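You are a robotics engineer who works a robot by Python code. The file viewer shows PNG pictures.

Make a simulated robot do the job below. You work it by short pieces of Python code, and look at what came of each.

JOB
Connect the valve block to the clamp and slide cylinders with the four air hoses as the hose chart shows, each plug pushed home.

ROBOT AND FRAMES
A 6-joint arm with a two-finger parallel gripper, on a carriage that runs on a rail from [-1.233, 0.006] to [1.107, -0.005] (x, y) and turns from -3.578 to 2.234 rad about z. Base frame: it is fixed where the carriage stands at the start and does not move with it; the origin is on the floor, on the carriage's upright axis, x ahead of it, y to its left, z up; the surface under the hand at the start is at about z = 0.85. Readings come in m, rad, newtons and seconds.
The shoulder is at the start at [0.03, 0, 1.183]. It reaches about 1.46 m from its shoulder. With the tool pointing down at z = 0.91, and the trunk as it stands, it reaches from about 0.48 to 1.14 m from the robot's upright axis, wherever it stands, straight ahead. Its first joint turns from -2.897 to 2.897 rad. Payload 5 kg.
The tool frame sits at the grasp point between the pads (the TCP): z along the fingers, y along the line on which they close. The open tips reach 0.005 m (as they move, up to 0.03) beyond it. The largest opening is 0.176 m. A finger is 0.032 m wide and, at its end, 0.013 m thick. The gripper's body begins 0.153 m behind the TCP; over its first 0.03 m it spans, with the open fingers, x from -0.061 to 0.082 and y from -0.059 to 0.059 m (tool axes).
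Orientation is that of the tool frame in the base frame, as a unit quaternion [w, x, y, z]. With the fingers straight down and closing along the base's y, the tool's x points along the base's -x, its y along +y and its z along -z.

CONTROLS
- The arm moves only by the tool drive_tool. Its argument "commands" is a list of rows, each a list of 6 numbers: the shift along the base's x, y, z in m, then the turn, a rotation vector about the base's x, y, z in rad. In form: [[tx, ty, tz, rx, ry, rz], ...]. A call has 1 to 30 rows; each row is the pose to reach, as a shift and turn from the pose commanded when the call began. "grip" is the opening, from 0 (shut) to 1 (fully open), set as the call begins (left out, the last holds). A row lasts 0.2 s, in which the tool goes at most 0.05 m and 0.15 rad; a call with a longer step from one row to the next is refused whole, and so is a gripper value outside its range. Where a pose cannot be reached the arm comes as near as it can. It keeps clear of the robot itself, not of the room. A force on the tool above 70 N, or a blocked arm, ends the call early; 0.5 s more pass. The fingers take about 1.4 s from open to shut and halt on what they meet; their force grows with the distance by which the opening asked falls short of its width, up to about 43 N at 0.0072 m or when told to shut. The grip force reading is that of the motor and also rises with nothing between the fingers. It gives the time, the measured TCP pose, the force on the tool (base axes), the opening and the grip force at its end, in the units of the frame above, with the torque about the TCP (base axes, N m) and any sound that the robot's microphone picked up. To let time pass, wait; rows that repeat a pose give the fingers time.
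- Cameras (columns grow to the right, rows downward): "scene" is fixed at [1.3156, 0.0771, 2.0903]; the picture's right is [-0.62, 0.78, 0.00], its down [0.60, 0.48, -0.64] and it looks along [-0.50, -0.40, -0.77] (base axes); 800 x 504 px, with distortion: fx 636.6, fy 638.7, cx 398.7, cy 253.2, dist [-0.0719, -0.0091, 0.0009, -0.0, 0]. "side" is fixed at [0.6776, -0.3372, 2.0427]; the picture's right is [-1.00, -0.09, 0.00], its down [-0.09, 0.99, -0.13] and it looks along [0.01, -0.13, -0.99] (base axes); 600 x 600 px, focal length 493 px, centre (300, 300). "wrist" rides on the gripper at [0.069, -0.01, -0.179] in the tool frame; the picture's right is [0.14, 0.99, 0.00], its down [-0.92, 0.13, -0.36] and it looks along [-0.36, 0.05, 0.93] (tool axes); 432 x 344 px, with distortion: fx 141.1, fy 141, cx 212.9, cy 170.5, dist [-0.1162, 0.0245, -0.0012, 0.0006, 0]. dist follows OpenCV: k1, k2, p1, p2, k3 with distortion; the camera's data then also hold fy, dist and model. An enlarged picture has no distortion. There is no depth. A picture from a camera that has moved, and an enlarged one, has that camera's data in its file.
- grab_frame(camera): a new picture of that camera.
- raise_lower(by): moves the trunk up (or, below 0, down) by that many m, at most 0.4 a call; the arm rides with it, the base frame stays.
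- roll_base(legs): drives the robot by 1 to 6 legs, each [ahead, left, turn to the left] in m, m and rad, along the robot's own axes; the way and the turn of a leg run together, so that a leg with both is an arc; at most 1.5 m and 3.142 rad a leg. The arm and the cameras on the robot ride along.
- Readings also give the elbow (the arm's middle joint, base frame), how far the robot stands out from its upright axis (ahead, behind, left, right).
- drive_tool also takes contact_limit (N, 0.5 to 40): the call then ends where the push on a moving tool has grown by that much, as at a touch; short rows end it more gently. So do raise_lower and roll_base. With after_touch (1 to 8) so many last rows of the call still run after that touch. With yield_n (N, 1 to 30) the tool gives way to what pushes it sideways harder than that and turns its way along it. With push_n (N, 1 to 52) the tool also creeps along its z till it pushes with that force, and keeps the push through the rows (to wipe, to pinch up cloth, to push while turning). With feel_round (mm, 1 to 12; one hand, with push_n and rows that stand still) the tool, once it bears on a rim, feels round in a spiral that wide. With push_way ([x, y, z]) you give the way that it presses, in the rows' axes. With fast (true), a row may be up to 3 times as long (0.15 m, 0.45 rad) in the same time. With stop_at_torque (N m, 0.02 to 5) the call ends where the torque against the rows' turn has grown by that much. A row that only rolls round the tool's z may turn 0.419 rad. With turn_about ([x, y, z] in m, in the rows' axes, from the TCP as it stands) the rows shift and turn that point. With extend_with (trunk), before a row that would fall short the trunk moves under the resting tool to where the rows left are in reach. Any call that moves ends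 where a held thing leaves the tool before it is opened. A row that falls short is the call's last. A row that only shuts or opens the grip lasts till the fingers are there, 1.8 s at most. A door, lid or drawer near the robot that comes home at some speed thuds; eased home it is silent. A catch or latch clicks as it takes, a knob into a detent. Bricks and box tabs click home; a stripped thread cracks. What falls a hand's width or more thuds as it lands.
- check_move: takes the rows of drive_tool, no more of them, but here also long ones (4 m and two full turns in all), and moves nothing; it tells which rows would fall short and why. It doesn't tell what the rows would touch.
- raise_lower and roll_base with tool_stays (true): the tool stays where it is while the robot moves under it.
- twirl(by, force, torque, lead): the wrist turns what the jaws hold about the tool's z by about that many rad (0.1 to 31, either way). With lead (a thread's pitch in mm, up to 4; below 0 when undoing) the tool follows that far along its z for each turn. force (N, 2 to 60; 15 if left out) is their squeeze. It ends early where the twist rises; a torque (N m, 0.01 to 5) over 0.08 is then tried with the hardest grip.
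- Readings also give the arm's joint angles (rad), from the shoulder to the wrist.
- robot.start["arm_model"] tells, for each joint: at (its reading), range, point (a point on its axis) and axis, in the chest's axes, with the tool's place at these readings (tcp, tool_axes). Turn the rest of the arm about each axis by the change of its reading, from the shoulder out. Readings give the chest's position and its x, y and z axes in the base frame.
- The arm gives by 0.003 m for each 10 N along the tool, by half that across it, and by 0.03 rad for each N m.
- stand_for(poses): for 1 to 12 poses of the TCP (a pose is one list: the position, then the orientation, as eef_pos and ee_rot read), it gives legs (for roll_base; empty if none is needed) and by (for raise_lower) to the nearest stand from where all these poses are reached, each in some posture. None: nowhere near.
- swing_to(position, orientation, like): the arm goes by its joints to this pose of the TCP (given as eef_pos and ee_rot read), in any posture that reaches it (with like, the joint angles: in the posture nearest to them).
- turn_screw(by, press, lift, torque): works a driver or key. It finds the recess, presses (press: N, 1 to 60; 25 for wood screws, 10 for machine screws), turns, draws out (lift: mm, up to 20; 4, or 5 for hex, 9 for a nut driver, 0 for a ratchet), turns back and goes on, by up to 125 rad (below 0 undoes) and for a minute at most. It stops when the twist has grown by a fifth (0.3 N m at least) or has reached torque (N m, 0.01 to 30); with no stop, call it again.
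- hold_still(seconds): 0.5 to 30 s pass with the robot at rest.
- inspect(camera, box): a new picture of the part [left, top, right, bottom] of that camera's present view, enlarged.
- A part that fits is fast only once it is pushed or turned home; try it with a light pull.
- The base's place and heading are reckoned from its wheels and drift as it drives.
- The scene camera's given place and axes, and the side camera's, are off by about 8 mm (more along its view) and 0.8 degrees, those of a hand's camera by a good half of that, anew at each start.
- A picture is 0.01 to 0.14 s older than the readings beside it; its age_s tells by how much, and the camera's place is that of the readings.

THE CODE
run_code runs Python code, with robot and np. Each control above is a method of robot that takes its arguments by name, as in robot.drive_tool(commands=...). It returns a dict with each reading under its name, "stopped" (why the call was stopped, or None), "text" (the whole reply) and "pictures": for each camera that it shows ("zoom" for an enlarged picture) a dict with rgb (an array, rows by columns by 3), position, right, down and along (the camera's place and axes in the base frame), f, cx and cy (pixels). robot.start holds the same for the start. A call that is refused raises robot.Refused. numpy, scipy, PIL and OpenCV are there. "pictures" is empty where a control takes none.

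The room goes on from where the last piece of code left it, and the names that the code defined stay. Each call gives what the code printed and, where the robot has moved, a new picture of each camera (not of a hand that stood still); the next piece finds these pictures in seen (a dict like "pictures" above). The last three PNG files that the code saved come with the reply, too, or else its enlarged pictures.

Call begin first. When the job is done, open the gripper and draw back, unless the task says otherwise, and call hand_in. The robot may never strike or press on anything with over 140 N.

Request:
begin()

```text
The code runs in /workdir/runs/start0.
time_s: 0.0
eef_pos: [0.2359, -0.5345, 1.1241]
ee_rot: [0.0, 0.001, 1.0, 0.0]
ft_force: [0.5, -0.4, 0.1]
moment: [0.0, -0.03, 0.03]
width: 0.1759
grasp_force: 0.1
joint angles: [1.204, 0.304, 0.0, 2.142, 0.0, 0.696, -1.204]
elbow: [0.1143, -0.2211, 1.7897]
trunk travel left (down, up): [-0.15, 0.2]
robot x, y, heading: [0.0, 0.001, 0.002]
stands out: [1.338, 1.464, 0.31, 0.655]
chest position: [0.0011, -0.0004, 1.1815]
chest axes: [[1.0, 0.0, 0.0], [0.0, 1.0, 0.0], [0.0, 0.0, 1.0]]
at 0 s; pictures: scene, wrist, side
```

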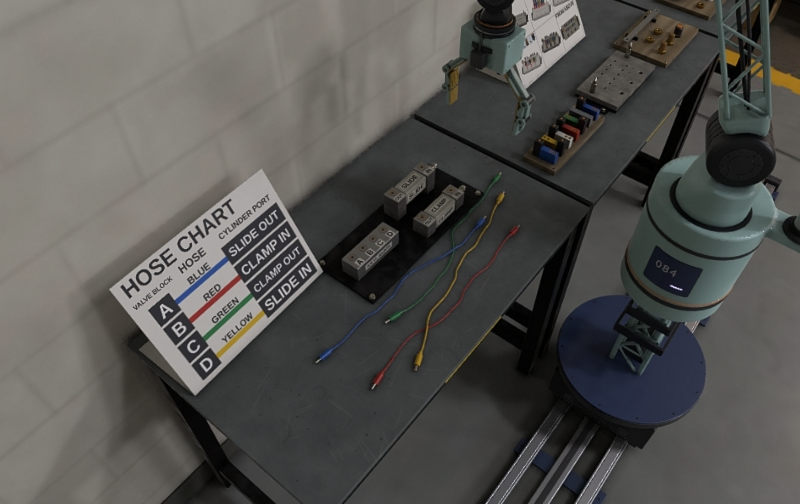

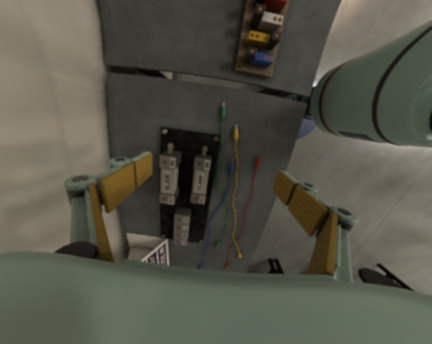

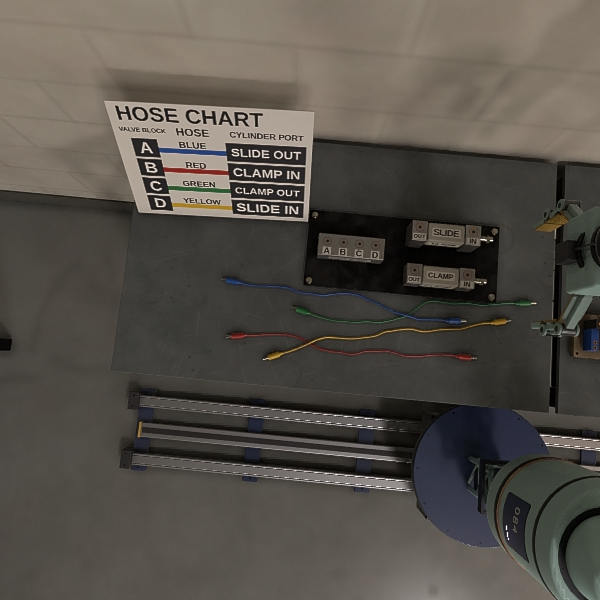

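```python
import pprint
print({k:v for k,v in robot.start.items() if k not in('pictures',)})
r=robot.inspect(camera='side',box=[300,190,510,310])
r=robot.inspect(camera='side',box=[210,260,380,380])
r=robot.inspect(camera='side',box=[400,270,550,380])
print(r['text'])
print({k:v for k,v in r['pictures']['zoom'].items() if k!='rgb'}, r['pictures']['zoom']['rgb'].shape)
```

```text
{'stopped': None, 'text': 'time_s: 0.0\neef_pos: [0.2359, -0.5345, 1.1241]\nee_rot: [0.0, 0.001, 1.0, 0.0]\nft_force: [0.5, -0.4, 0.1]\nmoment: [0.0, -0.03, 0.03]\nwidth: 0.1759\ngrasp_force: 0.1\njoint angles: [1.204, 0.304, 0.0, 2.142, 0.0, 0.696, -1.204]\nelbow: [0.1143, -0.2211, 1.7897]\ntrunk travel left (down, up): [-0.15, 0.2]\nrobot x, y, heading: [0.0, 0.001, 0.002]\nstands out: [1.338, 1.464, 0.31, 0.655]\nchest position: [0.0011, -0.0004, 1.1815]\nchest axes: [[1.0, 0.0, 0.0], [0.0, 1.0, 0.0], [0.0, 0.0, 1.0]]', 'time_s': 0.0, 'eef_pos': [0.2359, -0.5345, 1.1241], 'ee_rot': [0.0, 0.001, 1.0, 0.0], 'ft_force': [0.5, -0.4, 0.1], 'moment': [0.0, -0.03, 0.03], 'width': 0.1759, 'grasp_force': 0.1, 'joint angles': [1.204, 0.304, 0.0, 2.142, 0.0, 0.696, -1.204], 'elbow': [0.1143, -0.2211, 1.7897], 'trunk travel left (down, up)': [-0.15, 0.2], 'robot x, y, heading': [0.0, 0.001, 0.002], 'stands out': [1.338, 1.464, 0.31, 0.655], 'chest position': [0.0011, -0.0004, 1.1815], 'chest axes': [[1.0, 0.0, 0.0], [0.0, 1.0, 0.0], [0.0, 0.0, 1.0]], 'arm_model': {'at': [1.2041, 0.30334, 0.0, 2.14204, 0.0, 0.69604, -1.2041], 'range': [[-2.86234, 2.86234], [-1.46608, 2.05949], [0.0, 0.0], [0.03491, 2.56563], [-2.86234, 2.86234], [-2.00713, 2.00713], [-3.00197, 3.00197]], 'point': [[0.03, 0.0, -0.178], [0.03, 0.0, 0.0], [0.0509, -0.0544, 0.186], [0.115, -0.2213, 0.6065], [0.162, -0.3436, 0.5198], [0.2355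, -0.5351, 0.2744], [0.2355, -0.5351, 0.2044]], 'axis': [[0.0, 0.0, -1.0], [0.9335, 0.3586, 0.0], [0.0, 0.0, 0.0], [0.9335, 0.3586, 0.0], [0.2299, -0.5986, -0.7673], [0.9335, 0.3586, 0.0], [0.0, 0.0, -1.0]], 'slides': [False, False, False, False, False, False, False], 'tcp': [0.2355, -0.5351, -0.0586], 'tool_axes': [[-1.0, -0.0001, 0.0], [-0.0001, 1.0, 0.0], [0.0, 0.0, -1.0]]}}
4.00 times; it has an f, cx and cy of its own
{'position': array([ 0.6776, -0.3372,  2.0427]), 'right': array([-0.9959, -0.0909,  0.    ]), 'down': array([-0.0902,  0.9875, -0.1295]), 'along': array([ 0.0118, -0.129 , -0.9916]), 'f': 1972.1, 'cx': -400.0, 'cy': 200.0, 'age_s': 0.056} (600, 600, 3)
at 0 s; pictures: 002_zoom.png, 003_zoom.png, 004_zoom.png
```

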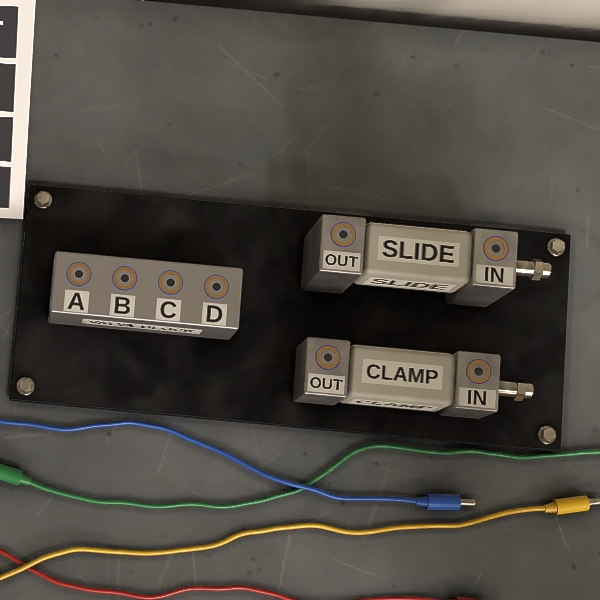

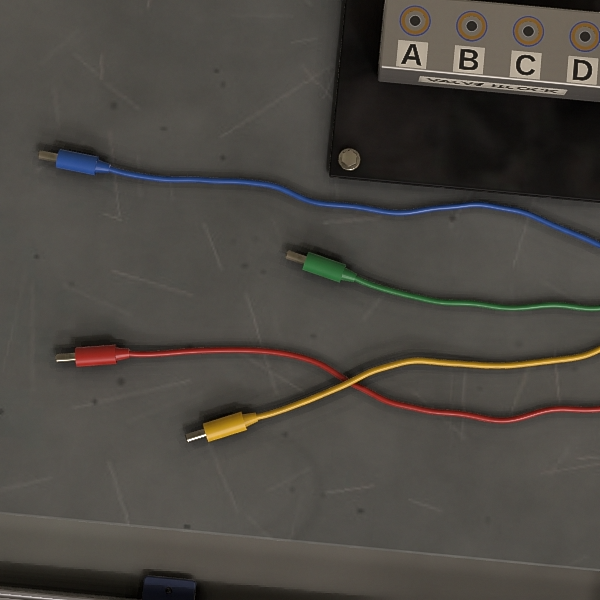

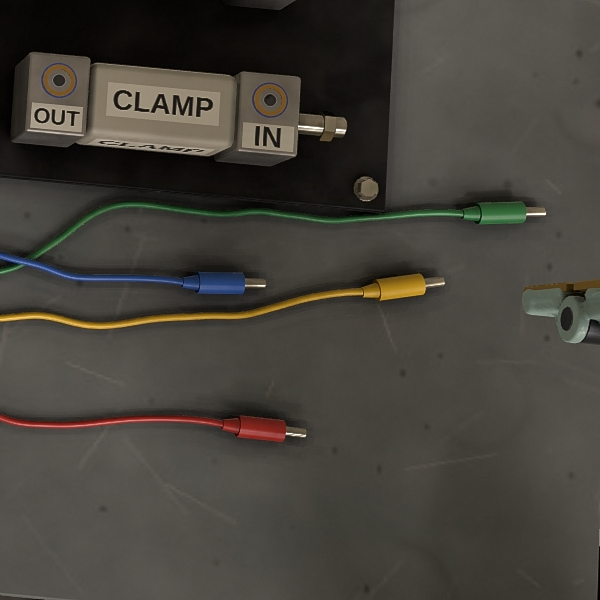

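```python
r=robot.inspect(camera='side',box=[100,90,320,230])
r=robot.inspect(camera='scene',box=[320,150,480,300])
r=robot.inspect(camera='scene',box=[430,150,530,250])
```

```text
at 0 s; pictures: 005_zoom.png, 006_zoom.png, 007_zoom.png
```

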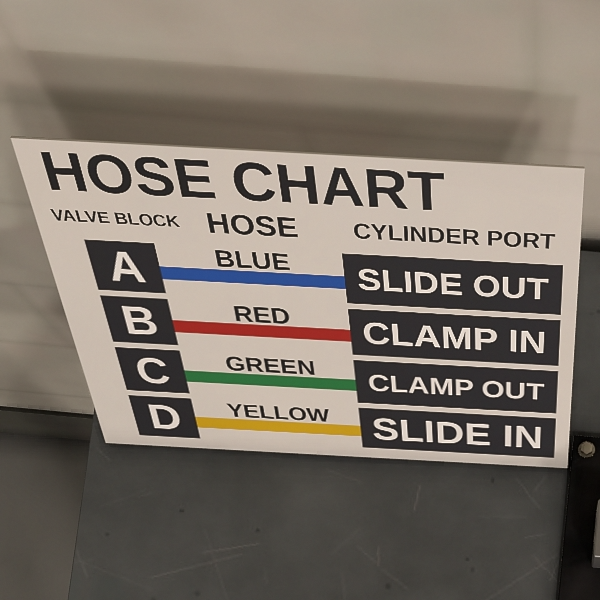

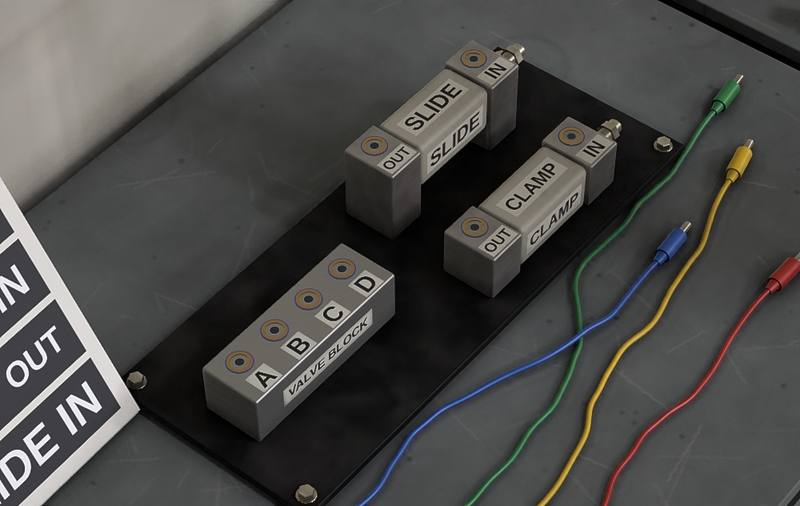

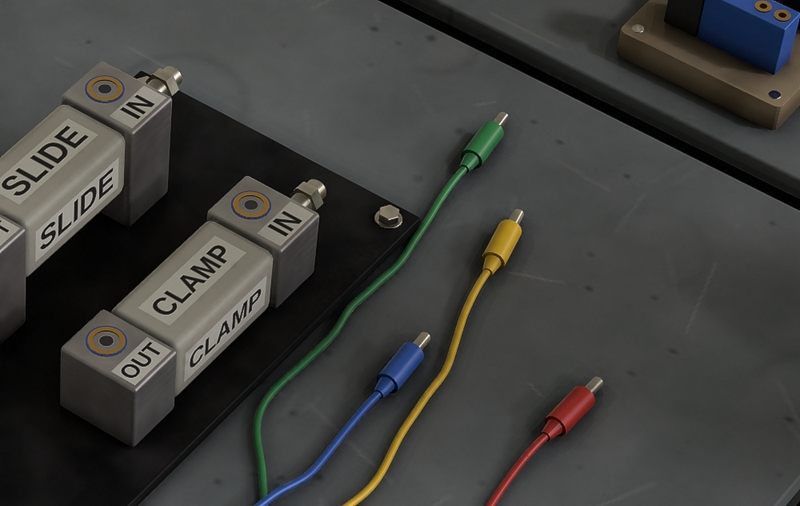

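```python
import cv2, time
from scipy.spatial.transform import Rotation as Rot
from scipy.optimize import least_squares
from PIL import Image
np.set_printoptions(precision=4,suppress=True,linewidth=160)
def camR(c): return np.array([c['right'],c['down'],c['along']],float)
def Kd(c):
    K=np.array([[c['f'],0,c['cx']],[0,c.get('fy',c['f']),c['cy']],[0,0,1.]])
    d=np.array(c.get('dist',[0,0,0,0,0]),float)
    return K,d
def ray(c,uv):
    K,d=Kd(c)
    p=cv2.undistortPointsIter(np.array([[uv]],float),K,d,None,None,(3,50,1e-9))[0,0]
    v=camR(c).T@np.array([p[0],p[1],1.]); return np.array(c['position'],float),v/np.linalg.norm(v)
def proj(c,P):
    K,d=Kd(c); P=np.atleast_2d(P).astype(float)
    Q=(P-np.array(c['position']))@camR(c).T
    return cv2.projectPoints(Q,np.zeros(3),np.zeros(3),K,d)[0][:,0]
def onz(c,uv,z):
    o,v=ray(c,uv); return o+v*(z-o[2])/v[2]
def tri(rays):
    A=np.zeros((3,3));b=np.zeros(3)
    for o,v in rays:
        M=np.eye(3)-np.outer(v,v);A+=M;b+=M@o
    p=np.linalg.solve(A,b)
    return p,[float(np.linalg.norm(np.cross(p-o,v))) for o,v in rays]
def zoom(cam,box): return robot.inspect(camera=cam,box=[int(b) for b in box])['pictures']['zoom']
zs=zoom('side',[300,190,510,310]); zc=zoom('scene',[320,150,480,300])
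S={'A':(78,273),'B':(124,277),'C':(170,282),'D':(216,286),'SO':(343,234),'SI':(495,248),'CO':(327,357),'CI':(478,371),'b1':(43,199),'b2':(26,385),'b3':(547,434),'blue2':(475,503)}
C={'A':(239,362),'B':(274,330),'C':(308,299),'D':(342,268),'SO':(374,146),'SI':(473,58),'CO':(475,227),'CI':(571,136),'b1':(136,379),'b2':(306,493),'b3':(663,143),'blue2':(689,223)}
P0={}
for k in S:
    P0[k],e=tri([ray(zs,S[k]),ray(zc,C[k])]); print(k,P0[k],np.round(e,4))
sd=robot.start['pictures']['side']
for n,uv in dict(blue1=(232,281),blue2=(456,321),green1=(302,310),green2=(526,303),yel1=(274,356),yel2=(500,321),red1=(237,336),red2=(465,357),tabc=(111,370),tabd=(549,411)).items():
    print(n,onz(sd,uv,0.856))
print({k:v for k,v in robot.start['pictures']['wrist'].items() if k!='rgb'})
```

```text
A [ 0.6343 -0.6215  0.9079] [0.0112 0.0112]
B [ 0.5962 -0.6215  0.9076] [0.0113 0.0113]
C [ 0.5582 -0.6211  0.9075] [0.0111 0.0111]
D [ 0.5202 -0.6207  0.9082] [0.0114 0.0114]
SO [ 0.4237 -0.6677  0.9302] [0.0112 0.0112]
SI [ 0.3004 -0.6669  0.9313] [0.0113 0.0113]
CO [ 0.4244 -0.5704  0.9047] [0.0116 0.0116]
CI [ 0.2997 -0.5706  0.903 ] [0.0115 0.0115]
b1 [ 0.6686 -0.6947  0.8657] [0.0111 0.0111]
b2 [ 0.6685 -0.5324  0.862 ] [0.0112 0.0112]
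b3 [ 0.2247 -0.5305  0.8609] [0.0119 0.0119]
blue2 [ 0.281  -0.4672  0.8558] [0.0117 0.0117]
blue1 [ 0.8612 -0.5231  0.856 ]
blue2 [ 0.312  -0.4749  0.856 ]
green1 [ 0.6847 -0.4677  0.856 ]
green2 [ 0.1451 -0.5341  0.856 ]
yel1 [ 0.7414 -0.3514  0.856 ]
yel2 [ 0.2062 -0.4846  0.856 ]
red1 [ 0.8346 -0.3909  0.856 ]
red2 [ 0.2863 -0.3905  0.856 ]
tabc [ 1.125  -0.2831  0.856 ]
tabd [ 0.0829 -0.2821  0.856 ]
{'position': array([ 0.1661, -0.5461,  1.3042]), 'right': array([-0.1362,  0.9907, -0.0009]), 'down': array([0.9232, 0.1272, 0.3627]), 'along': array([ 0.3595,  0.0485, -0.9319]), 'f': 141.1, 'cx': 212.9, 'cy': 170.5, 'fy': 141.0, 'dist': array([-0.1162,  0.0245, -0.0012,  0.0006,  0.    ]), 'model': 'radial', 'age_s': 0.014}
at 0 s; pictures: 008_zoom.png, 009_zoom.png
```

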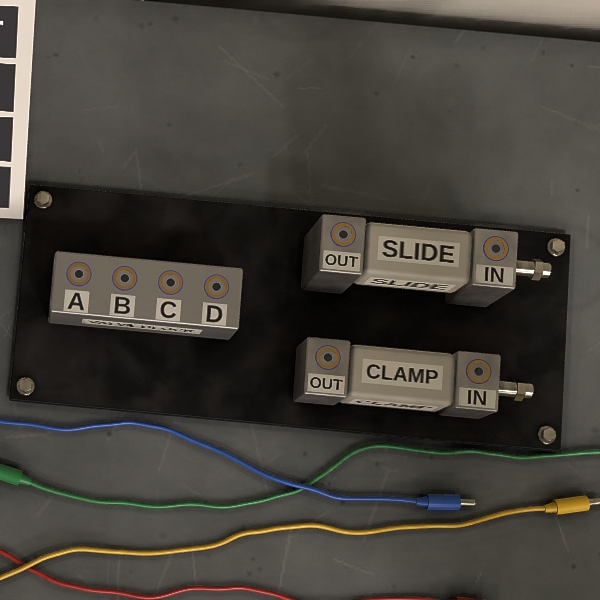

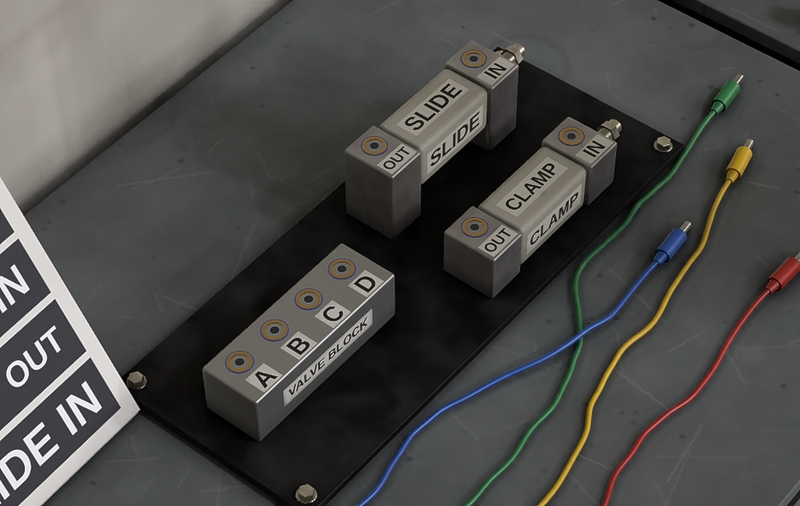

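```python
AM=robot.start['arm_model']
at=np.array(AM['at']);ax=np.array(AM['axis']);pt=np.array(AM['point']);rng=np.array(AM['range'])
JI=[0,1,3,4,5,6]
def fk(q,pts=False):
    R=np.eye(3);t=np.zeros(3);out=[]
    for i in JI:
        a=ax[i]/np.linalg.norm(ax[i])
        out.append(R@pt[i]+t)
        Ri=Rot.from_rotvec(a*(q[i]-at[i])).as_matrix()
        t=R@(pt[i]-Ri@pt[i])+t; R=R@Ri
    p=R@np.array(AM['tcp'])+t; Rt=R@np.array(AM['tool_axes']).T
    return (p,Rt,out) if pts else (p,Rt)
def ik(p,R,chest,q0,Rc=np.eye(3)):
    pl=Rc.T@(np.array(p)-chest); Rl=Rc.T@R
    def f(x):
        q=np.zeros(7);q[JI]=x; a,b=fk(q)
        return np.r_[a-pl,0.3*Rot.from_matrix(b@Rl.T).as_rotvec()]
    x0=np.clip(np.array(q0)[JI],rng[JI,0]+1e-3,rng[JI,1]-1e-3)
    s=least_squares(f,x0,bounds=(rng[JI,0],rng[JI,1]))
    q=np.zeros(7);q[JI]=s.x
    return q,np.linalg.norm(s.fun)
def q2R(q): return Rot.from_quat([q[1],q[2],q[3],q[0]]).as_matrix()
def R2q(R):
    x=Rot.from_matrix(R).as_quat(); return [float(x[3]),float(x[0]),float(x[1]),float(x[2])]
def toolR(az,tilt):
    # az: azimuth (deg) of the way the fingers lean to; tilt (deg) from straight down. camera (+x of tool) is on the upper side
    a=np.radians(az);t=np.radians(tilt);u=np.array([np.cos(a),np.sin(a),0]);w=np.array([0,0,1.])
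    z=np.sin(t)*u-np.cos(t)*w; x=np.cos(t)*u+np.sin(t)*w
    return np.array([x,np.cross(z,x),z]).T
print(toolR(180,0))
q0=np.array(robot.start['joint angles'])
for bx in (-0.1,0.0,0.2,0.5,0.8,1.0):
  for h in (1.1815,1.38):
    print('base',bx,h)
    ch=np.array([bx,0,h])
    for n,p,az,t in [('blue1',[.85,-.52,.87],0,60),('yel1',[.73,-.35,.87],15,60),('blue2',[.31,-.47,.87],180,60),('green2',[.15,-.53,.87],180,60),('red2',[.29,-.39,.87],180,60),('A',[.634,-.62,.94],90,-30),('A',[.634,-.62,.94],-90,-30),('SI',[.3,-.667,.96],90,-30)]:
        best=None
        for j5 in (-1.5,0,1.5):
            qq=q0.copy(); qq[0]=-np.arctan2(p[1],p[0]-bx); qq[4]=j5; qq[6]=0
            q,e=ik(p,toolR(az,t),ch,qq)
            if best is None or e<best[1]-1e-4: best=(q,e)
        print('  ',n,az,t,np.round(best[0],2),round(best[1],4))
```

```text
[[-1.  0. -0.]
 [ 0.  1.  0.]
 [ 0.  0. -1.]]
base -0.1 1.1815
   blue1 0 60 [ 0.69  1.07  0.    1.67 -0.92 -0.76 -2.77] 0.0
   yel1 15 60 [0.68 0.99 0.   2.02 2.13 0.98 0.12] 0.0
   blue2 180 60 [ 0.61  1.07  0.    1.67 -0.53  1.39 -0.23] 0.0
   green2 180 60 [ 0.81  1.02  0.    1.88 -0.73  1.22 -0.19] 0.0
   red2 180 60 [ 0.54  1.03  0.    1.82 -0.48  1.3  -0.15] 0.0
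   A 90 -30 [ 0.57  0.85  0.    1.64 -0.94  0.55  1.8 ] 0.0
   A -90 -30 [ 0.84  1.16  0.    0.87 -2.8  -1.52  0.64] 0.0
   SI 90 -30 [ 0.93  0.64  0.    2.16 -1.86  0.32  2.45] 0.0
base -0.1 1.38
   blue1 0 60 [0.69 1.35 0.   1.51 2.31 0.84 0.24] 0.0
   yel1 15 60 [ 0.68  1.3   0.    1.86  2.21  1.06 -0.02] 0.0
   blue2 180 60 [ 0.61  1.35  0.    1.51 -0.55  1.28 -0.17] 0.0
   green2 180 60 [ 0.81  1.32  0.    1.72 -0.77  1.12 -0.08] 0.0
   red2 180 60 [ 0.54  1.32  0.    1.67 -0.5   1.18 -0.08] 0.0
   A 90 -30 [ 0.57  1.1   0.    1.61 -1.3   0.45  2.2 ] 0.0
   A -90 -30 [ 0.84  1.37  0.    0.81 -2.79 -1.37  0.59] 0.0
   SI 90 -30 [ 0.93  0.96  0.    2.14  0.68 -0.49 -0.05] 0.0
base 0.0 1.1815
   blue1 0 60 [0.77 1.03 0.   1.85 2.23 0.87 0.24] 0.0
   yel1 15 60 [ 0.79  0.98  0.    2.19  2.1   1.06 -0.02] 0.0
   blue2 180 60 [ 0.69  1.02  0.    1.87 -0.62  1.24 -0.17] 0.0
   green2 180 60 [ 0.91  0.99  0.    2.03 -0.87  1.12 -0.1 ] 0.0
   red2 180 60 [ 0.62  0.99  0.    2.02 -0.58  1.15 -0.08] 0.0
   A 90 -30 [ 0.64  0.77  0.    1.86 -1.18  0.45  2.  ] 0.0
   A -90 -30 [ 0.92  1.05  0.    1.15 -2.83 -1.38  0.53] 0.0
   SI 90 -30 [ 1.08  0.6   0.    2.28 -2.28  0.32  2.74] 0.0
base 0.0 1.38
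   blue1 0 60 [0.77 1.32 0.   1.7  2.31 0.96 0.11] 0.0
   yel1 15 60 [ 0.79  1.3   0.    2.02  2.17  1.14 -0.17] 0.0
   blue2 180 60 [ 0.69  1.32  0.    1.71 -0.65  1.13 -0.08] 0.0
   green2 180 60 [ 0.91  1.3   0.    1.87 -0.93  1.03  0.03] 0.0
   red2 180 60 [ 0.62  1.3   0.    1.86 -0.63  1.03  0.02] 0.0
   A 90 -30 [ 0.64  1.04  0.    1.82 -1.7   0.41  2.57] 0.0
   A -90 -30 [ 0.92  1.26  0.    1.11 -2.81 -1.22  0.47] 0.0
   SI 90 -30 [ 1.08  0.95  0.    2.26  0.45 -0.58  0.06] 0.0
base 0.2 1.1815
   blue1 0 60 [1.   0.98 0.   2.15 2.13 1.04 0.02] 0.0
   yel1 15 60 [ 1.09  0.99  0.    2.44  1.93  1.13 -0.31] 0.0
   blue2 180 60 [ 0.91  0.98  0.    2.19 -0.92  1.03  0.02] 0.0
   green2 180 60 [ 1.2   0.97  0.    2.25 -1.24  1.02  0.09] 0.0
   red2 180 60 [ 0.84  0.98  0.    2.35 -0.93  0.93  0.17] 0.0
   A 90 -30 [ 0.84  0.66  0.    2.2  -1.91  0.36  2.59] 0.0
   A -90 -30 [ 1.1   0.9   0.    1.51  0.25  1.21 -2.81] 0.0
   SI 90 -30 [ 1.43  0.57  0.    2.42  0.19 -0.37 -0.06] 0.0
base 0.2 1.38
   blue1 0 60 [ 1.    1.3   0.    1.98  2.2   1.13 -0.13] 0.0
   yel1 15 60 [ 1.09  1.35  0.    2.24  2.    1.19 -0.48] 0.0
   blue2 180 60 [ 0.91  1.3   0.    2.02 -1.    0.94  0.18] 0.0
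   green2 180 60 [ 1.2   1.31  0.    2.07 -1.34  0.97  0.27] 0.0
   red2 180 60 [ 0.84  1.33  0.    2.16 -1.05  0.84  0.35] 0.0
   A 90 -30 [ 0.84  0.99  0.    2.16  0.72 -0.53  0.01] 0.0
   A -90 -30 [ 1.1   1.14  0.    1.48 -2.86 -1.02  0.27] 0.0022
   SI 90 -30 [ 1.43  0.96  0.    2.39  0.1  -0.73  0.04] 0.0
base 0.5 1.1815
   blue1 0 60 [ 1.51  0.98  0.    2.35  1.74  1.07 -0.21] 0.0
   yel1 15 60 [ 1.75  1.01  0.    2.53  1.39  0.92 -0.46] 0.0
   blue2 180 60 [ 1.43  0.99  0.    2.44 -1.6   1.03  0.34] 0.0
   green2 180 60 [ 1.74  0.98  0.    2.31 -1.82  1.08  0.17] 0.0
   red2 180 60 [ 1.45  1.04  0.    2.57 -1.68  1.05  0.52] 0.0137
   A 90 -30 [ 1.35  0.59  0.    2.51  0.24 -0.48 -0.02] 0.0
   A -90 -30 [ 1.42  0.81  0.    1.76  0.05  1.1  -3.  ] 0.0138
   SI 90 -30 [ 2.    0.59  0.    2.32 -0.71 -0.33  0.3 ] 0.0
base 0.5 1.38
   blue1 0 60 [ 1.51  1.33  0.    2.17  1.82  1.1  -0.4 ] 0.0
   yel1 15 60 [ 1.75  1.38  0.    2.33  1.51  0.9  -0.67] 0.0
   blue2 180 60 [ 1.43  1.35  0.    2.25 -1.7   1.04  0.53] 0.0
   green2 180 60 [ 1.74  1.32  0.    2.14 -1.9   1.13  0.34] 0.0
   red2 180 60 [ 1.45  1.42  0.    2.39 -1.83  1.09  0.76] 0.0
   A 90 -30 [ 1.35  1.01  0.    2.46  0.15 -0.84  0.1 ] 0.0
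   A -90 -30 [ 1.42  1.07  0.    1.72  0.05  0.87 -3.  ] 0.0168
   SI 90 -30 [ 2.    0.95  0.    2.29 -0.37 -0.62 -0.07] 0.0
base 0.8 1.1815
   blue1 0 60 [ 2.05  0.98  0.    2.21  1.12  1.03 -0.05] 0.0
   yel1 15 60 [ 2.3   0.97  0.    2.25  0.61  0.98 -0.05] 0.0
   blue2 180 60 [ 2.03  0.98  0.    2.34 -2.11  1.13  0.18] 0.0
   green2 180 60 [ 2.21  0.99  0.    2.05 -2.16  0.99 -0.09] 0.0
   red2 180 60 [ 2.14  1.    0.    2.47 -2.26  1.24  0.28] 0.0
   A 90 -30 [ 1.98  0.6   0.    2.45 -0.49 -0.44  0.09] 0.0
   A -90 -30 [ 1.82  0.82  0.    1.72 -0.13  1.12  2.99] 0.0
   SI 90 -30 [ 2.38  0.72  0.    1.92 -1.88 -0.39  1.16] 0.0
base 0.8 1.38
   blue1 0 60 [ 2.05  1.31  0.    2.04  1.22  0.96 -0.23] 0.0
   yel1 15 60 [ 2.3   1.31  0.    2.08  0.69  0.85 -0.18] 0.0
   blue2 180 60 [ 2.03  1.33  0.    2.16 -2.17  1.22  0.33] 0.0
   green2 180 60 [ 2.21  1.3   0.    1.89 -2.23  1.08  0.05] 0.0
   red2 180 60 [ 2.14  1.36  0.    2.27 -2.3   1.35  0.42] 0.0
   A 90 -30 [ 1.98  1.    0.    2.4  -0.29 -0.77 -0.15] 0.0
   A -90 -30 [ 1.82  1.08  0.    1.68 -0.14  0.9   3.  ] 0.0051
   SI 90 -30 [ 2.38  1.    0.    1.9  -1.25 -0.39  0.48] 0.0
base 1.0 1.1815
   blue1 0 60 [2.3  1.01 0.   1.96 0.77 1.17 0.14] 0.0
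   yel1 15 60 [2.51 1.01 0.   1.92 0.34 1.25 0.08] 0.0
   blue2 180 60 [ 2.31  0.98  0.    2.1  -2.29  1.01 -0.05] 0.0
   green2 180 60 [ 2.41  1.06  0.    1.73 -2.21  0.8  -0.33] 0.0
   red2 180 60 [ 2.43  0.98  0.    2.19 -2.44  1.07  0.02] 0.0
   A 90 -30 [ 2.29  0.66  0.    2.21 -1.2  -0.36  0.53] 0.0
   A -90 -30 [ 2.04  0.9   0.    1.52 -0.24  1.21  2.82] 0.0
   SI 90 -30 [ 2.54  0.88  0.    1.5  -2.33 -0.6   1.52] 0.0
base 1.0 1.38
   blue1 0 60 [2.3  1.31 0.   1.8  0.82 1.07 0.03] 0.0
   yel1 15 60 [2.51 1.31 0.   1.76 0.36 1.11 0.03] 0.0
   blue2 180 60 [ 2.31  1.3   0.    1.94 -2.35  1.11  0.08] 0.0
   green2 180 60 [ 2.41  1.34  0.    1.57 -2.3   0.88 -0.2 ] 0.0
   red2 180 60 [ 2.43  1.3   0.    2.02 -2.49  1.19  0.13] 0.0
   A 90 -30 [ 2.29  0.99  0.    2.17 -0.69 -0.54 -0.03] 0.0
   A -90 -30 [ 2.04  1.13  0.    1.49 -0.27  1.01  2.87] 0.0
   SI 90 -30 [ 2.54  1.11  0.    1.48 -2.04 -0.48  1.19] 0.0
at 0 s; pictures: none, as the robot has not moved
```

```python
for uv in [(330,141),(450,153),(550,162)]: print('table back edge',onz(sd,uv,0.85))
ST={'r':robot.start}
def upd(r):
    if 'eef_pos' in r: ST['r']=r
    return r
def pose(): return np.array(ST['r']['eef_pos']),q2R(ST['r']['ee_rot'])
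def joints(): return np.array(ST['r']['joint angles'])
def chest(): return np.array(ST['r']['chest position']),np.array(ST['r']['chest axes']).T
def show(r=None):
    r=r or ST['r']
    print('t',r['time_s'],'p',r['eef_pos'],'F',r['ft_force'],'M',r['moment'],'w',r['width'],'gf',r['grasp_force'],'q',r['joint angles'],'STOP' if r['stopped'] else '',r['stopped'] or '')
    known=('time_s','eef_pos','ee_rot','ft_force','moment','width','grasp_force','joint angles','elbow','trunk travel','robot x','stands out','chest')
    for l in r['text'].split('\n'):
        if not l.startswith(known): print('   >>',l)
def interp(way,step=0.03,astep=0.1,start=None):
    p,R=start or pose(); out=[]
    for p1,R1 in way:
        p1=np.array(p1,float); rv=Rot.from_matrix(R1@R.T).as_rotvec()
        n=max(1,int(np.ceil(max(np.linalg.norm(p1-p)/step,np.linalg.norm(rv)/astep))))
        for i in range(1,n+1): out.append((p+(p1-p)*i/n,Rot.from_rotvec(rv*i/n).as_matrix()@R))
        p,R=p1,R1
    return out
def sim(path,q=None,verbose=True):
    q=joints() if q is None else q; c,Rc=chest(); qs=[];worst=0;jump=0
    for p,R in path:
        q1,e=ik(p,R,c,q,Rc); worst=max(worst,e); jump=max(jump,np.abs(q1-q).max()); q=q1; qs.append(q)
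    qs=np.array(qs)
    if verbose: print('sim n',len(path),'err',round(worst,4),'jump',round(jump,2),'end',np.round(q,2),'min|j6|',np.abs(qs[:,5]).min().round(2),'lo',qs.min(0).round(2),'hi',qs.max(0).round(2))
    return qs,worst,jump
def rows_of(path,p0,R0):
    return [list(map(float,np.r_[p-p0,Rot.from_matrix(R@R0.T).as_rotvec()])) for p,R in path]
def go(way,step=0.03,astep=0.1,grip=None,check=True,quiet=False,**kw):
    path=interp(way,step,astep)
    if check:
        qs,w,j=sim(path,verbose=False)
        if w>0.004 or j>0.6:
            sim(path); raise RuntimeError('path bad')
    while path:
        ch,path=path[:24],path[24:]
        p0,R0=pose(); a=dict(commands=rows_of(ch,p0,R0),**kw)
        if grip is not None: a['grip']=grip
        r=upd(robot.drive_tool(**a))
        if r['stopped']: break
    if not quiet or r['stopped']: show(r)
    return r
def setgrip(w):
    r=upd(robot.drive_tool(commands=[[0]*6]*2,grip=float(np.clip(w/0.176,0,1)))); show(r); return r
go([([0.36,-0.56,1.10],toolR(180,0))],grip=0.25)
z1=zoom('wrist',[120,80,320,240])
```

```text
table back edge [ 0.6528 -0.906   0.85  ]
table back edge [ 0.3468 -0.9018  0.85  ]
table back edge [ 0.0934 -0.9009  0.85  ]
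t 1.5 p [0.3584, -0.5589, 1.1027] F [0.5, -0.2, 0.2] M [-0.01, -0.02, -0.02] w 0.0433 gf 0.1 q [1.037, 0.419, 0.0, 1.997, -0.005, 0.733, -1.031]  
   >> joints allow a turn about the tool's z of: [4.014, -1.92]
at 2 s; pictures: scene, wrist, side, 011_zoom.png
```

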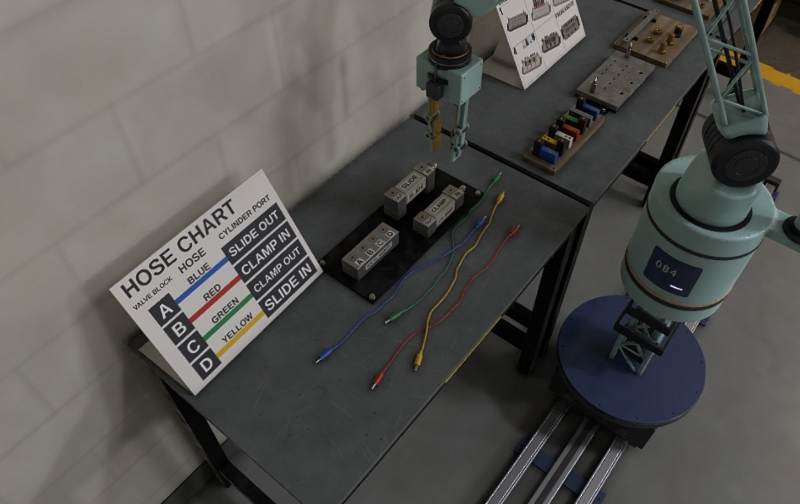

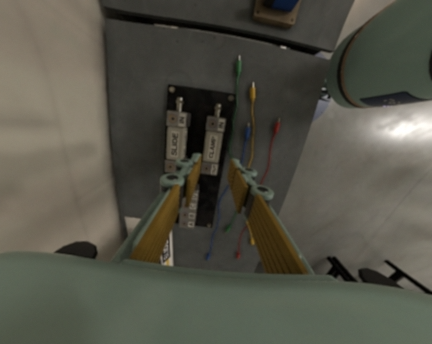

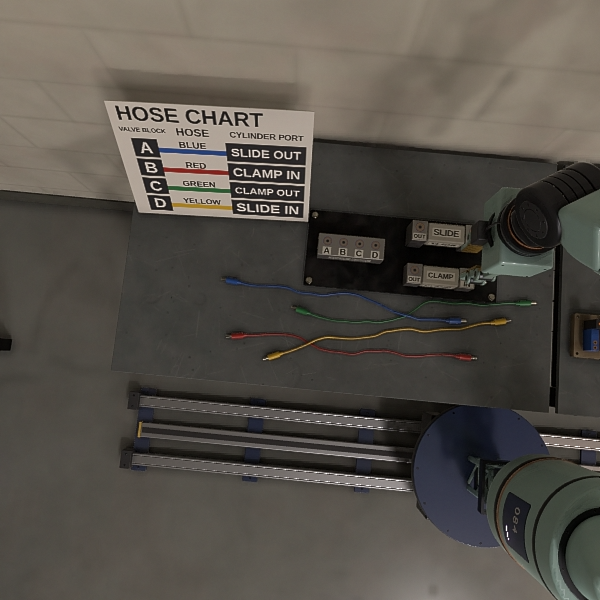

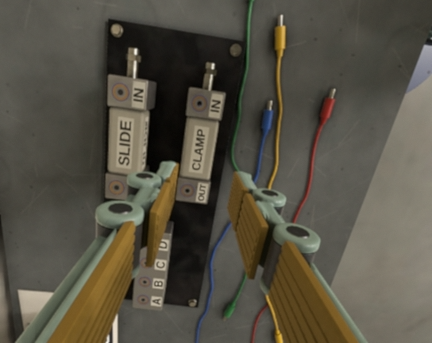

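```python
r=upd(robot.hold_still(seconds=1.0)); show(r)
setgrip(0.014)
z1=zoom('scene',[400,80,500,180])
z2=zoom('wrist',[170,130,260,202])
print({k:v for k,v in z2.items() if k!='rgb'},z2['rgb'].shape)
```

```text
t 2.5 p [0.3585, -0.559, 1.1028] F [0.0, 0.3, 0.0] M [0.03, -0.01, 0.01] w 0.0433 gf 0.1 q [1.04, 0.417, 0.0, 2.002, 0.003, 0.726, -1.04]  
   >> mean force: [-0.11, 0.09, 0.13]
t 3.2 p [0.3585, -0.559, 1.1028] F [-0.2, -0.2, 0.0] M [0.01, -0.03, -0.01] w 0.0136 gf 0.2 q [1.04, 0.417, 0.0, 2.002, 0.003, 0.726, -1.04]  
   >> mean force: [-0.25, -0.24, -0.21]
   >> joints allow a turn about the tool's z of: [4.014, -1.92]
{'position': array([ 0.2879, -0.5699,  1.2829]), 'right': array([-0.1364,  0.9907,  0.0032]), 'down': array([0.9232, 0.126 , 0.3631]), 'along': array([ 0.3592,  0.0524, -0.9318]), 'f': 658.6, 'cx': 205.8, 'cy': 192.9, 'age_s': 0.024} (343, 432, 3)
at 3 s; pictures: scene, wrist, side, 015_zoom.png, 016_zoom.png
```

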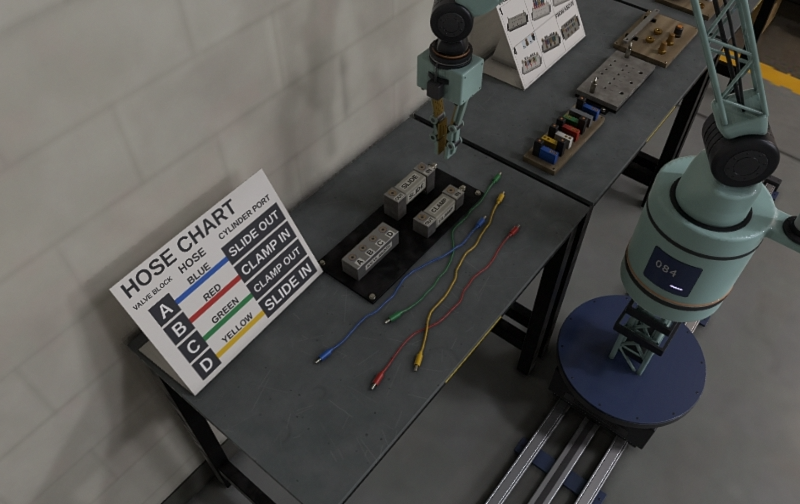

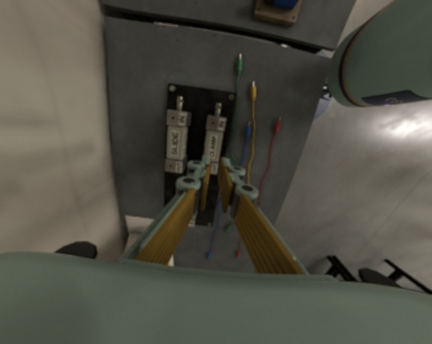

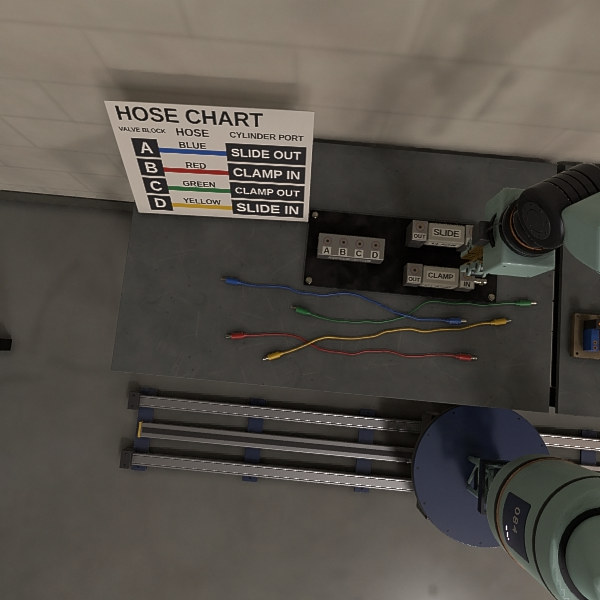

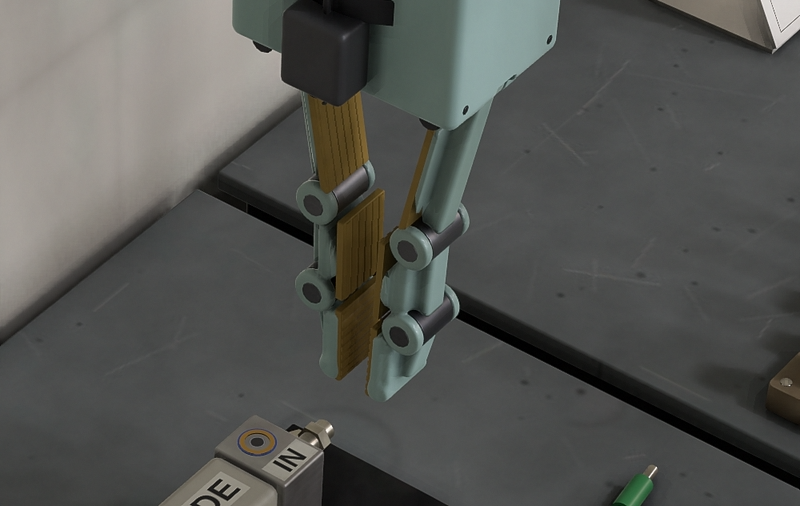

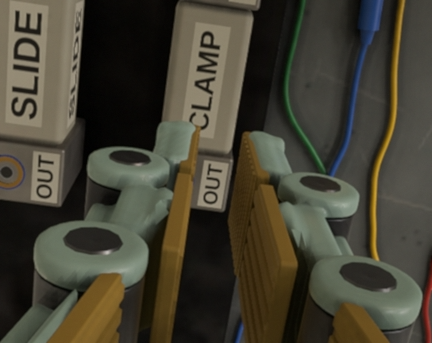

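```python
W0=robot.start['pictures']['wrist']
p_s,R_s=np.array(robot.start['eef_pos']),q2R(robot.start['ee_rot'])
tcam=R_s.T@(W0['position']-p_s); Rcam=camR(W0)@R_s   # rows: cam axes in tool frame
print(tcam,Rcam)
HE={'t':tcam.copy(),'R':Rcam.copy()}
def wcam(p=None,R=None,base=None):
    if p is None: p,R=pose()
    c={k:v for k,v in (base or W0).items() if k!='rgb'}
    M=HE['R']@R.T
    c.update(position=p+R@HE['t'],right=M[0],down=M[1],along=M[2]); return c
def toolcam(z): return wcam(np.zeros(3),np.eye(3),z)
tc=toolcam(z2)
for uv in [(198,128),(245,133),(190,178),(265,185)]:
    o,v=ray(tc,uv); print(o+v*(0.016-o[0])/v[0])
def snap(P,w=72):
    u,v=proj(wcam(),P)[0]; h=w*344/432
    l=int(round(np.clip(u-w/2,0,432-w)));t=int(round(np.clip(v-h/2,0,344-h)))
    z=zoom('wrist',[l,t,l+w,t+int(h)]); z['p'],z['R']=pose(); return z
def zc_(z): return wcam(z['p'],z['R'],z)
def sheet(ims,name,cols=3):
    h=max(i.shape[0] for i in ims);w=max(i.shape[1] for i in ims);rows=(len(ims)+cols-1)//cols
    S=np.zeros((rows*h,min(cols,len(ims))*w,3),np.uint8)
    for k,i in enumerate(ims): S[k//cols*h:k//cols*h+i.shape[0],k%cols*w:k%cols*w+i.shape[1]]=i
    Image.fromarray(S).save(name)
go([([0.44,-0.61,1.0],toolR(180,0))],grip=0.7)
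upd(robot.hold_still(seconds=0.5))
zz=[snap(P0[k]) for k in ['SO','SI','CO','CI','D','A']]
sheet([z['rgb'] for z in zz],'s.png')
```

```text
[ 0.0698 -0.0117 -0.1801] [[ 0.1382  0.9904  0.0009]
 [-0.9229  0.129  -0.3627]
 [-0.3594  0.0492  0.9319]]
[ 0.016  -0.0068  0.0126]
[0.016  0.0077 0.0141]
[ 0.016  -0.0082 -0.0322]
[ 0.016   0.0101 -0.0302]
t 4.7 p [0.4436, -0.61, 0.9976] F [-0.4, 0.2, -0.4] M [-0.08, -0.02, 0.01] w 0.1233 gf 1.0 q [0.974, 0.635, 0.0, 1.862, -0.007, 0.653, -0.974]  
   >> joints allow a turn about the tool's z of: [3.84, -1.92]
at 5 s; pictures: scene, wrist, side, s.png
```

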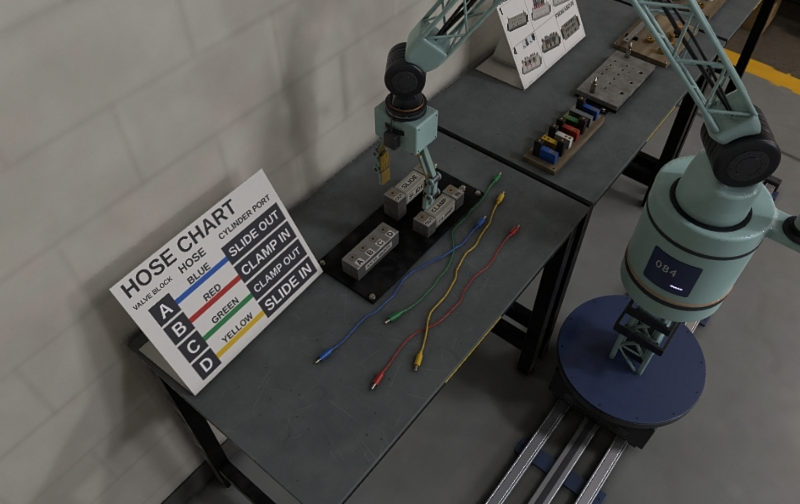

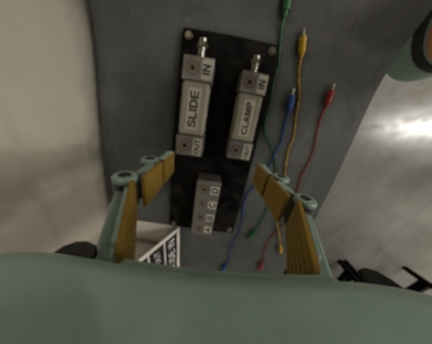

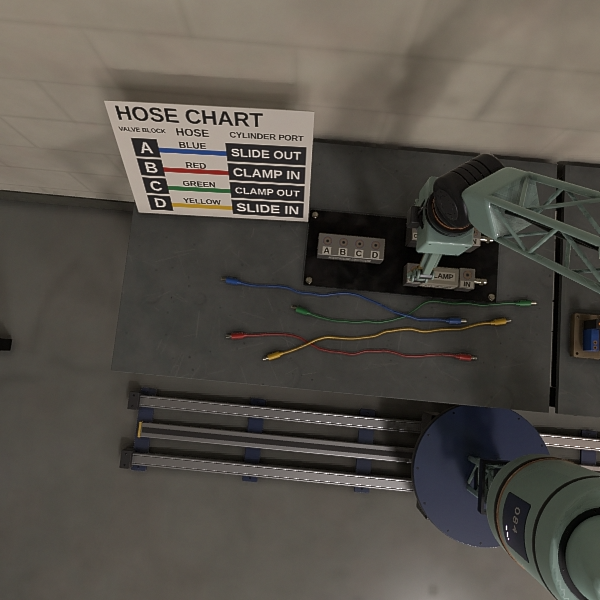

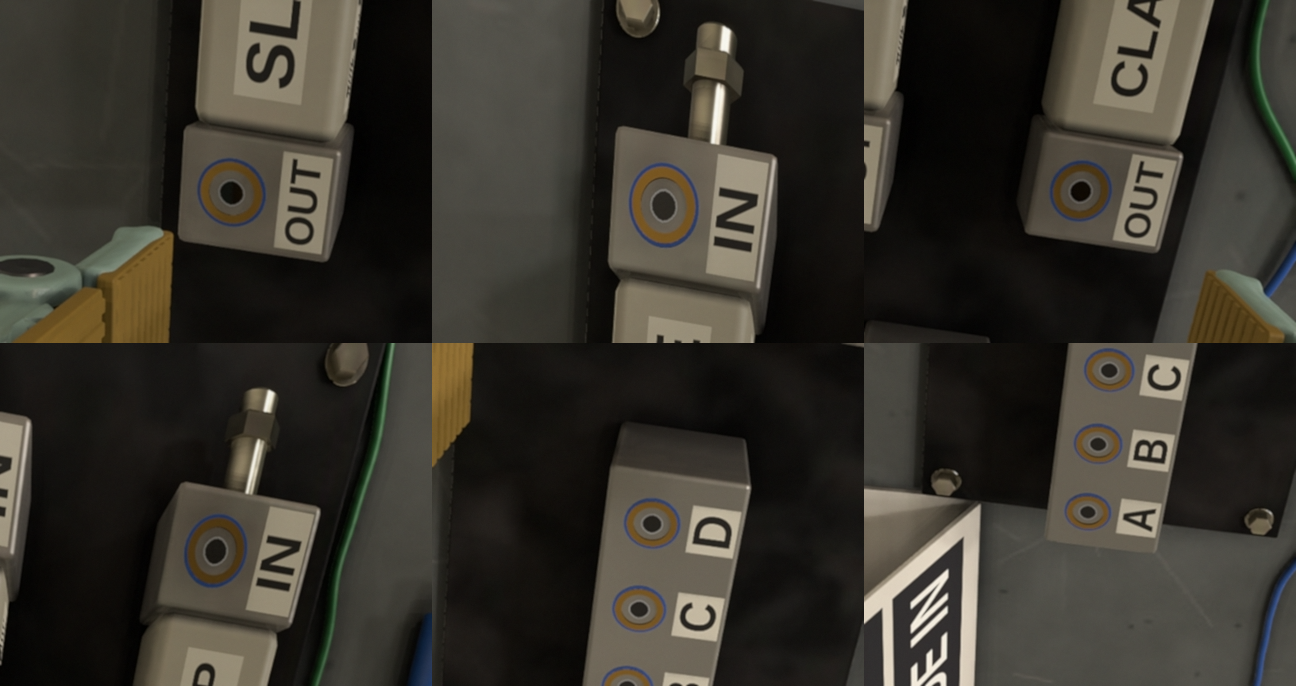

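```python
for z in [z2]+zz[:2]:
    p,R=(z['p'],z['R']) if 'p' in z else (np.array([0.3585,-0.559,1.1028]),None)
    if R is None: continue
    print(R.T@(z['position']-p), Rot.from_matrix((camR(z)@R)@Rcam.T).as_rotvec())
print(ST['r']['ee_rot'], Rot.from_matrix(pose()[1]@toolR(180,0).T).as_rotvec())
print('fk',fk(joints())[0]+chest()[0],pose()[0],chest(),ST['r']['robot x, y, heading'])
def rings(img):
    f=cv2.GaussianBlur(img.astype(np.float32),(0,0),0.8)
    s=f.sum(2)+1e-3
    o=(f[...,0]-f[...,2])/s
    m=((o>0.2)&(f[...,0]>50)&(f[...,1]>0.5*f[...,0])).astype(np.uint8)
    cs,h=cv2.findContours(m,cv2.RETR_CCOMP,cv2.CHAIN_APPROX_NONE); out=[]
    for i,c in enumerate(cs):
        if h[0][i][3]!=-1 or h[0][i][2]==-1 or len(c)<30: continue
        e=cv2.fitEllipse(c); A=np.pi*e[1][0]*e[1][1]/4
        if abs(cv2.contourArea(c)/A-1)>0.05 or max(e[1])>140: continue
        # dark centre
        cx,cy=e[0]; mask=np.zeros(m.shape,np.uint8); cv2.ellipse(mask,((cx,cy),(e[1][0]*0.52,e[1][1]*0.52),e[2]),1,-1)
        g=s/3; v=g[mask>0]; lo=np.percentile(v,10); hi=np.percentile(v,75)
        w=np.clip((0.5*(lo+hi)-g)/(0.25*(hi-lo)+1e-6)+0.5,0,1)*mask
        yy,xx=np.indices(m.shape)
        out.append(dict(uv=np.array([(w*xx).sum()/w.sum(),(w*yy).sum()/w.sum()]),e=np.array([cx,cy]),ax=e[1]))
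    return out
for z in zz:
    print([(r_['uv'].round(1),r_['e'].round(1),np.round(r_['ax'],1)) for r_ in rings(z['rgb'])])
```

```text
[ 0.0699 -0.0102 -0.1801] [-0.0003 -0.0004 -0.0002]
[ 0.0699 -0.0102 -0.1801] [-0.0003 -0.0004 -0.0002]
[-0.001, -0.003, 1.0, -0.001] [-0.002  0.002  0.006]
fk [ 0.4436 -0.6113  0.9957] [ 0.4432 -0.6097  0.9972] (array([ 0.0011, -0.0004,  1.1815]), array([[1., 0., 0.],
       [0., 1., 0.],
       [0., 0., 1.]])) [0.0, 0.001, 0.002]
[(array([231.2, 192.5]), array([230.9, 192.2]), array([56.5, 60.9]))]
[(array([231.4, 205.4]), array([231.2, 204.6]), array([59.8, 73.9]))]
[(array([216.2, 191. ]), array([216.3, 190.8]), array([50.5, 53.5]))]
[(array([215.2, 207.9]), array([215.4, 207.3]), array([52.4, 63.7]))]
[(array([206.7, 266. ]), array([206.7, 266.2]), array([38. , 45.3])), (array([219.6, 180.4]), array([219.5, 180.5]), array([41.7, 47.4]))]
[(array([223.4, 168.8]), array([223.2, 169.1]), array([29.8, 38.6])), (array([233.7, 100.8]), array([233.5, 101.1]), array([32.4, 40.4])), (array([244.8,  27.1]), array([244.6,  27.4]), array([35.4, 42.1]))]
at 5 s; pictures: none, as the robot has not moved
```

```python
PORTS=['A','B','C','D','SO','SI','CO','CI']
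PE={k:P0[k].copy() for k in PORTS}
OBS=[]
def observe(keys=PORTS,store=True,tol=0.013):
    upd(robot.hold_still(seconds=0.5)); got=[];ims=[]
    for k in keys:
        c=wcam(); d=PE[k]-c['position']
        if d@c['along']<0.05: continue
        u,v=proj(c,PE[k])[0]
        if not(40<u<392 and 25<v<250): continue
        z=snap(PE[k]); cz=zc_(z); best=None
        for g in rings(z['rgb']):
            e=np.linalg.norm(onz(cz,g['uv'],PE[k][2])-PE[k])
            if e<tol and (best is None or e<best[0]): best=(e,g)
        ims.append(z['rgb'])
        if best:
            o=dict(k=k,uv=best[1]['uv'],ax=best[1]['ax'],z={a:b for a,b in z.items() if a!='rgb'},q=joints(),t=ST['r']['time_s'])
            got.append(o)
    if store: OBS.extend(got)
    print('obs',[(o['k']) for o in got])
    return got,ims
observe()
poses=[([0.56,-0.61,0.99],toolR(180,0)),([0.60,-0.60,0.99],toolR(135,-15)),([0.58,-0.60,0.97],toolR(110,-30)),([0.42,-0.60,1.0],toolR(120,-30)),([0.33,-0.61,1.0],toolR(180,-25))]
for p,R in poses:
    sim(interp([(p,R)]))
    go([(p,R)]); observe()
```

```text
obs ['A', 'B', 'C', 'D', 'SO', 'SI', 'CO', 'CI']
sim n 4 err 0.0 jump 0.05 end [ 0.86  0.71  0.    1.7   0.    0.73 -0.86] min|j6| 0.66 lo [ 0.86  0.65  0.    1.7  -0.    0.66 -0.94] hi [ 0.94  0.71  0.    1.83  0.    0.73 -0.86]
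t 6.9 p [0.5555, -0.6119, 0.989] F [-0.4, 0.1, -0.1] M [0.01, -0.07, 0.0] w 0.1233 gf 0.0 q [0.86, 0.719, 0.0, 1.693, -0.005, 0.737, -0.853]  
   >> joints allow a turn about the tool's z of: [3.84, -2.094]
obs ['A', 'B', 'C', 'D', 'SO', 'CO']
sim n 9 err 0.0 jump 0.12 end [ 0.81  0.66  0.    1.87  0.02  0.36 -0.05] min|j6| 0.36 lo [ 0.81  0.66  0.    1.72  0.02  0.36 -0.79] hi [ 0.86  0.7   0.    1.87  0.07  0.69 -0.05]
t 9.6 p [0.6026, -0.5996, 0.9885] F [-0.6, -0.1, 0.1] M [-0.01, -0.02, -0.01] w 0.1233 gf 0.1 q [0.808, 0.661, 0.0, 1.862, 0.002, 0.358, -0.023]  
   >> joints allow a turn about the tool's z of: [2.967, -2.967]
obs ['A', 'B', 'C', 'D', 'SO', 'CO']
sim n 6 err 0.0 jump 0.56 end [ 0.73  0.65  0.    2.07 -1.79  0.24  2.23] min|j6| 0.16 lo [ 0.73  0.64  0.    1.91 -1.79  0.16  0.15] hi [ 0.8   0.65  0.    2.07 -0.1   0.28  2.23]
t 12.2 p [0.5805, -0.6002, 0.9719] F [-0.5, -0.3, -0.1] M [0.0, -0.03, 0.04] w 0.1233 gf 0.0 q [0.735, 0.653, 0.0, 2.072, -1.82, 0.237, 2.255]  
   >> joints allow a turn about the tool's z of: [0.698, -5.236]
obs ['A', 'B', 'C', 'D', 'SO', 'CO']
sim n 6 err 0.0056 jump 0.2 end [ 0.97  0.52  0.    2.31 -2.86  0.21  2.94] min|j6| 0.21 lo [ 0.77  0.52  0.    2.12 -2.86  0.21  2.37] hi [ 0.97  0.63  0.    2.31 -1.99  0.22  2.94]
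sim n 6 err 0.0056 jump 0.2 end [ 0.97  0.52  0.    2.31 -2.86  0.21  2.94] min|j6| 0.21 lo [ 0.77  0.52  0.    2.12 -2.86  0.21  2.37] hi [ 0.97  0.63  0.    2.31 -1.99  0.22  2.94]
Traceback (most recent call last):
  File "code9", line 27, in <module>
    go([(p,R)]); observe()
    ~~^^^^^^^^^
  File "code5", line 39, in go
    sim(path); raise RuntimeError('path bad')
               ^^^^^^^^^^^^^^^^^^^^^^^^^^^^^^
RuntimeError: path bad
at 13 s; pictures: scene, wrist, side, 057_zoom.png, 058_zoom.png, 059_zoom.png
```

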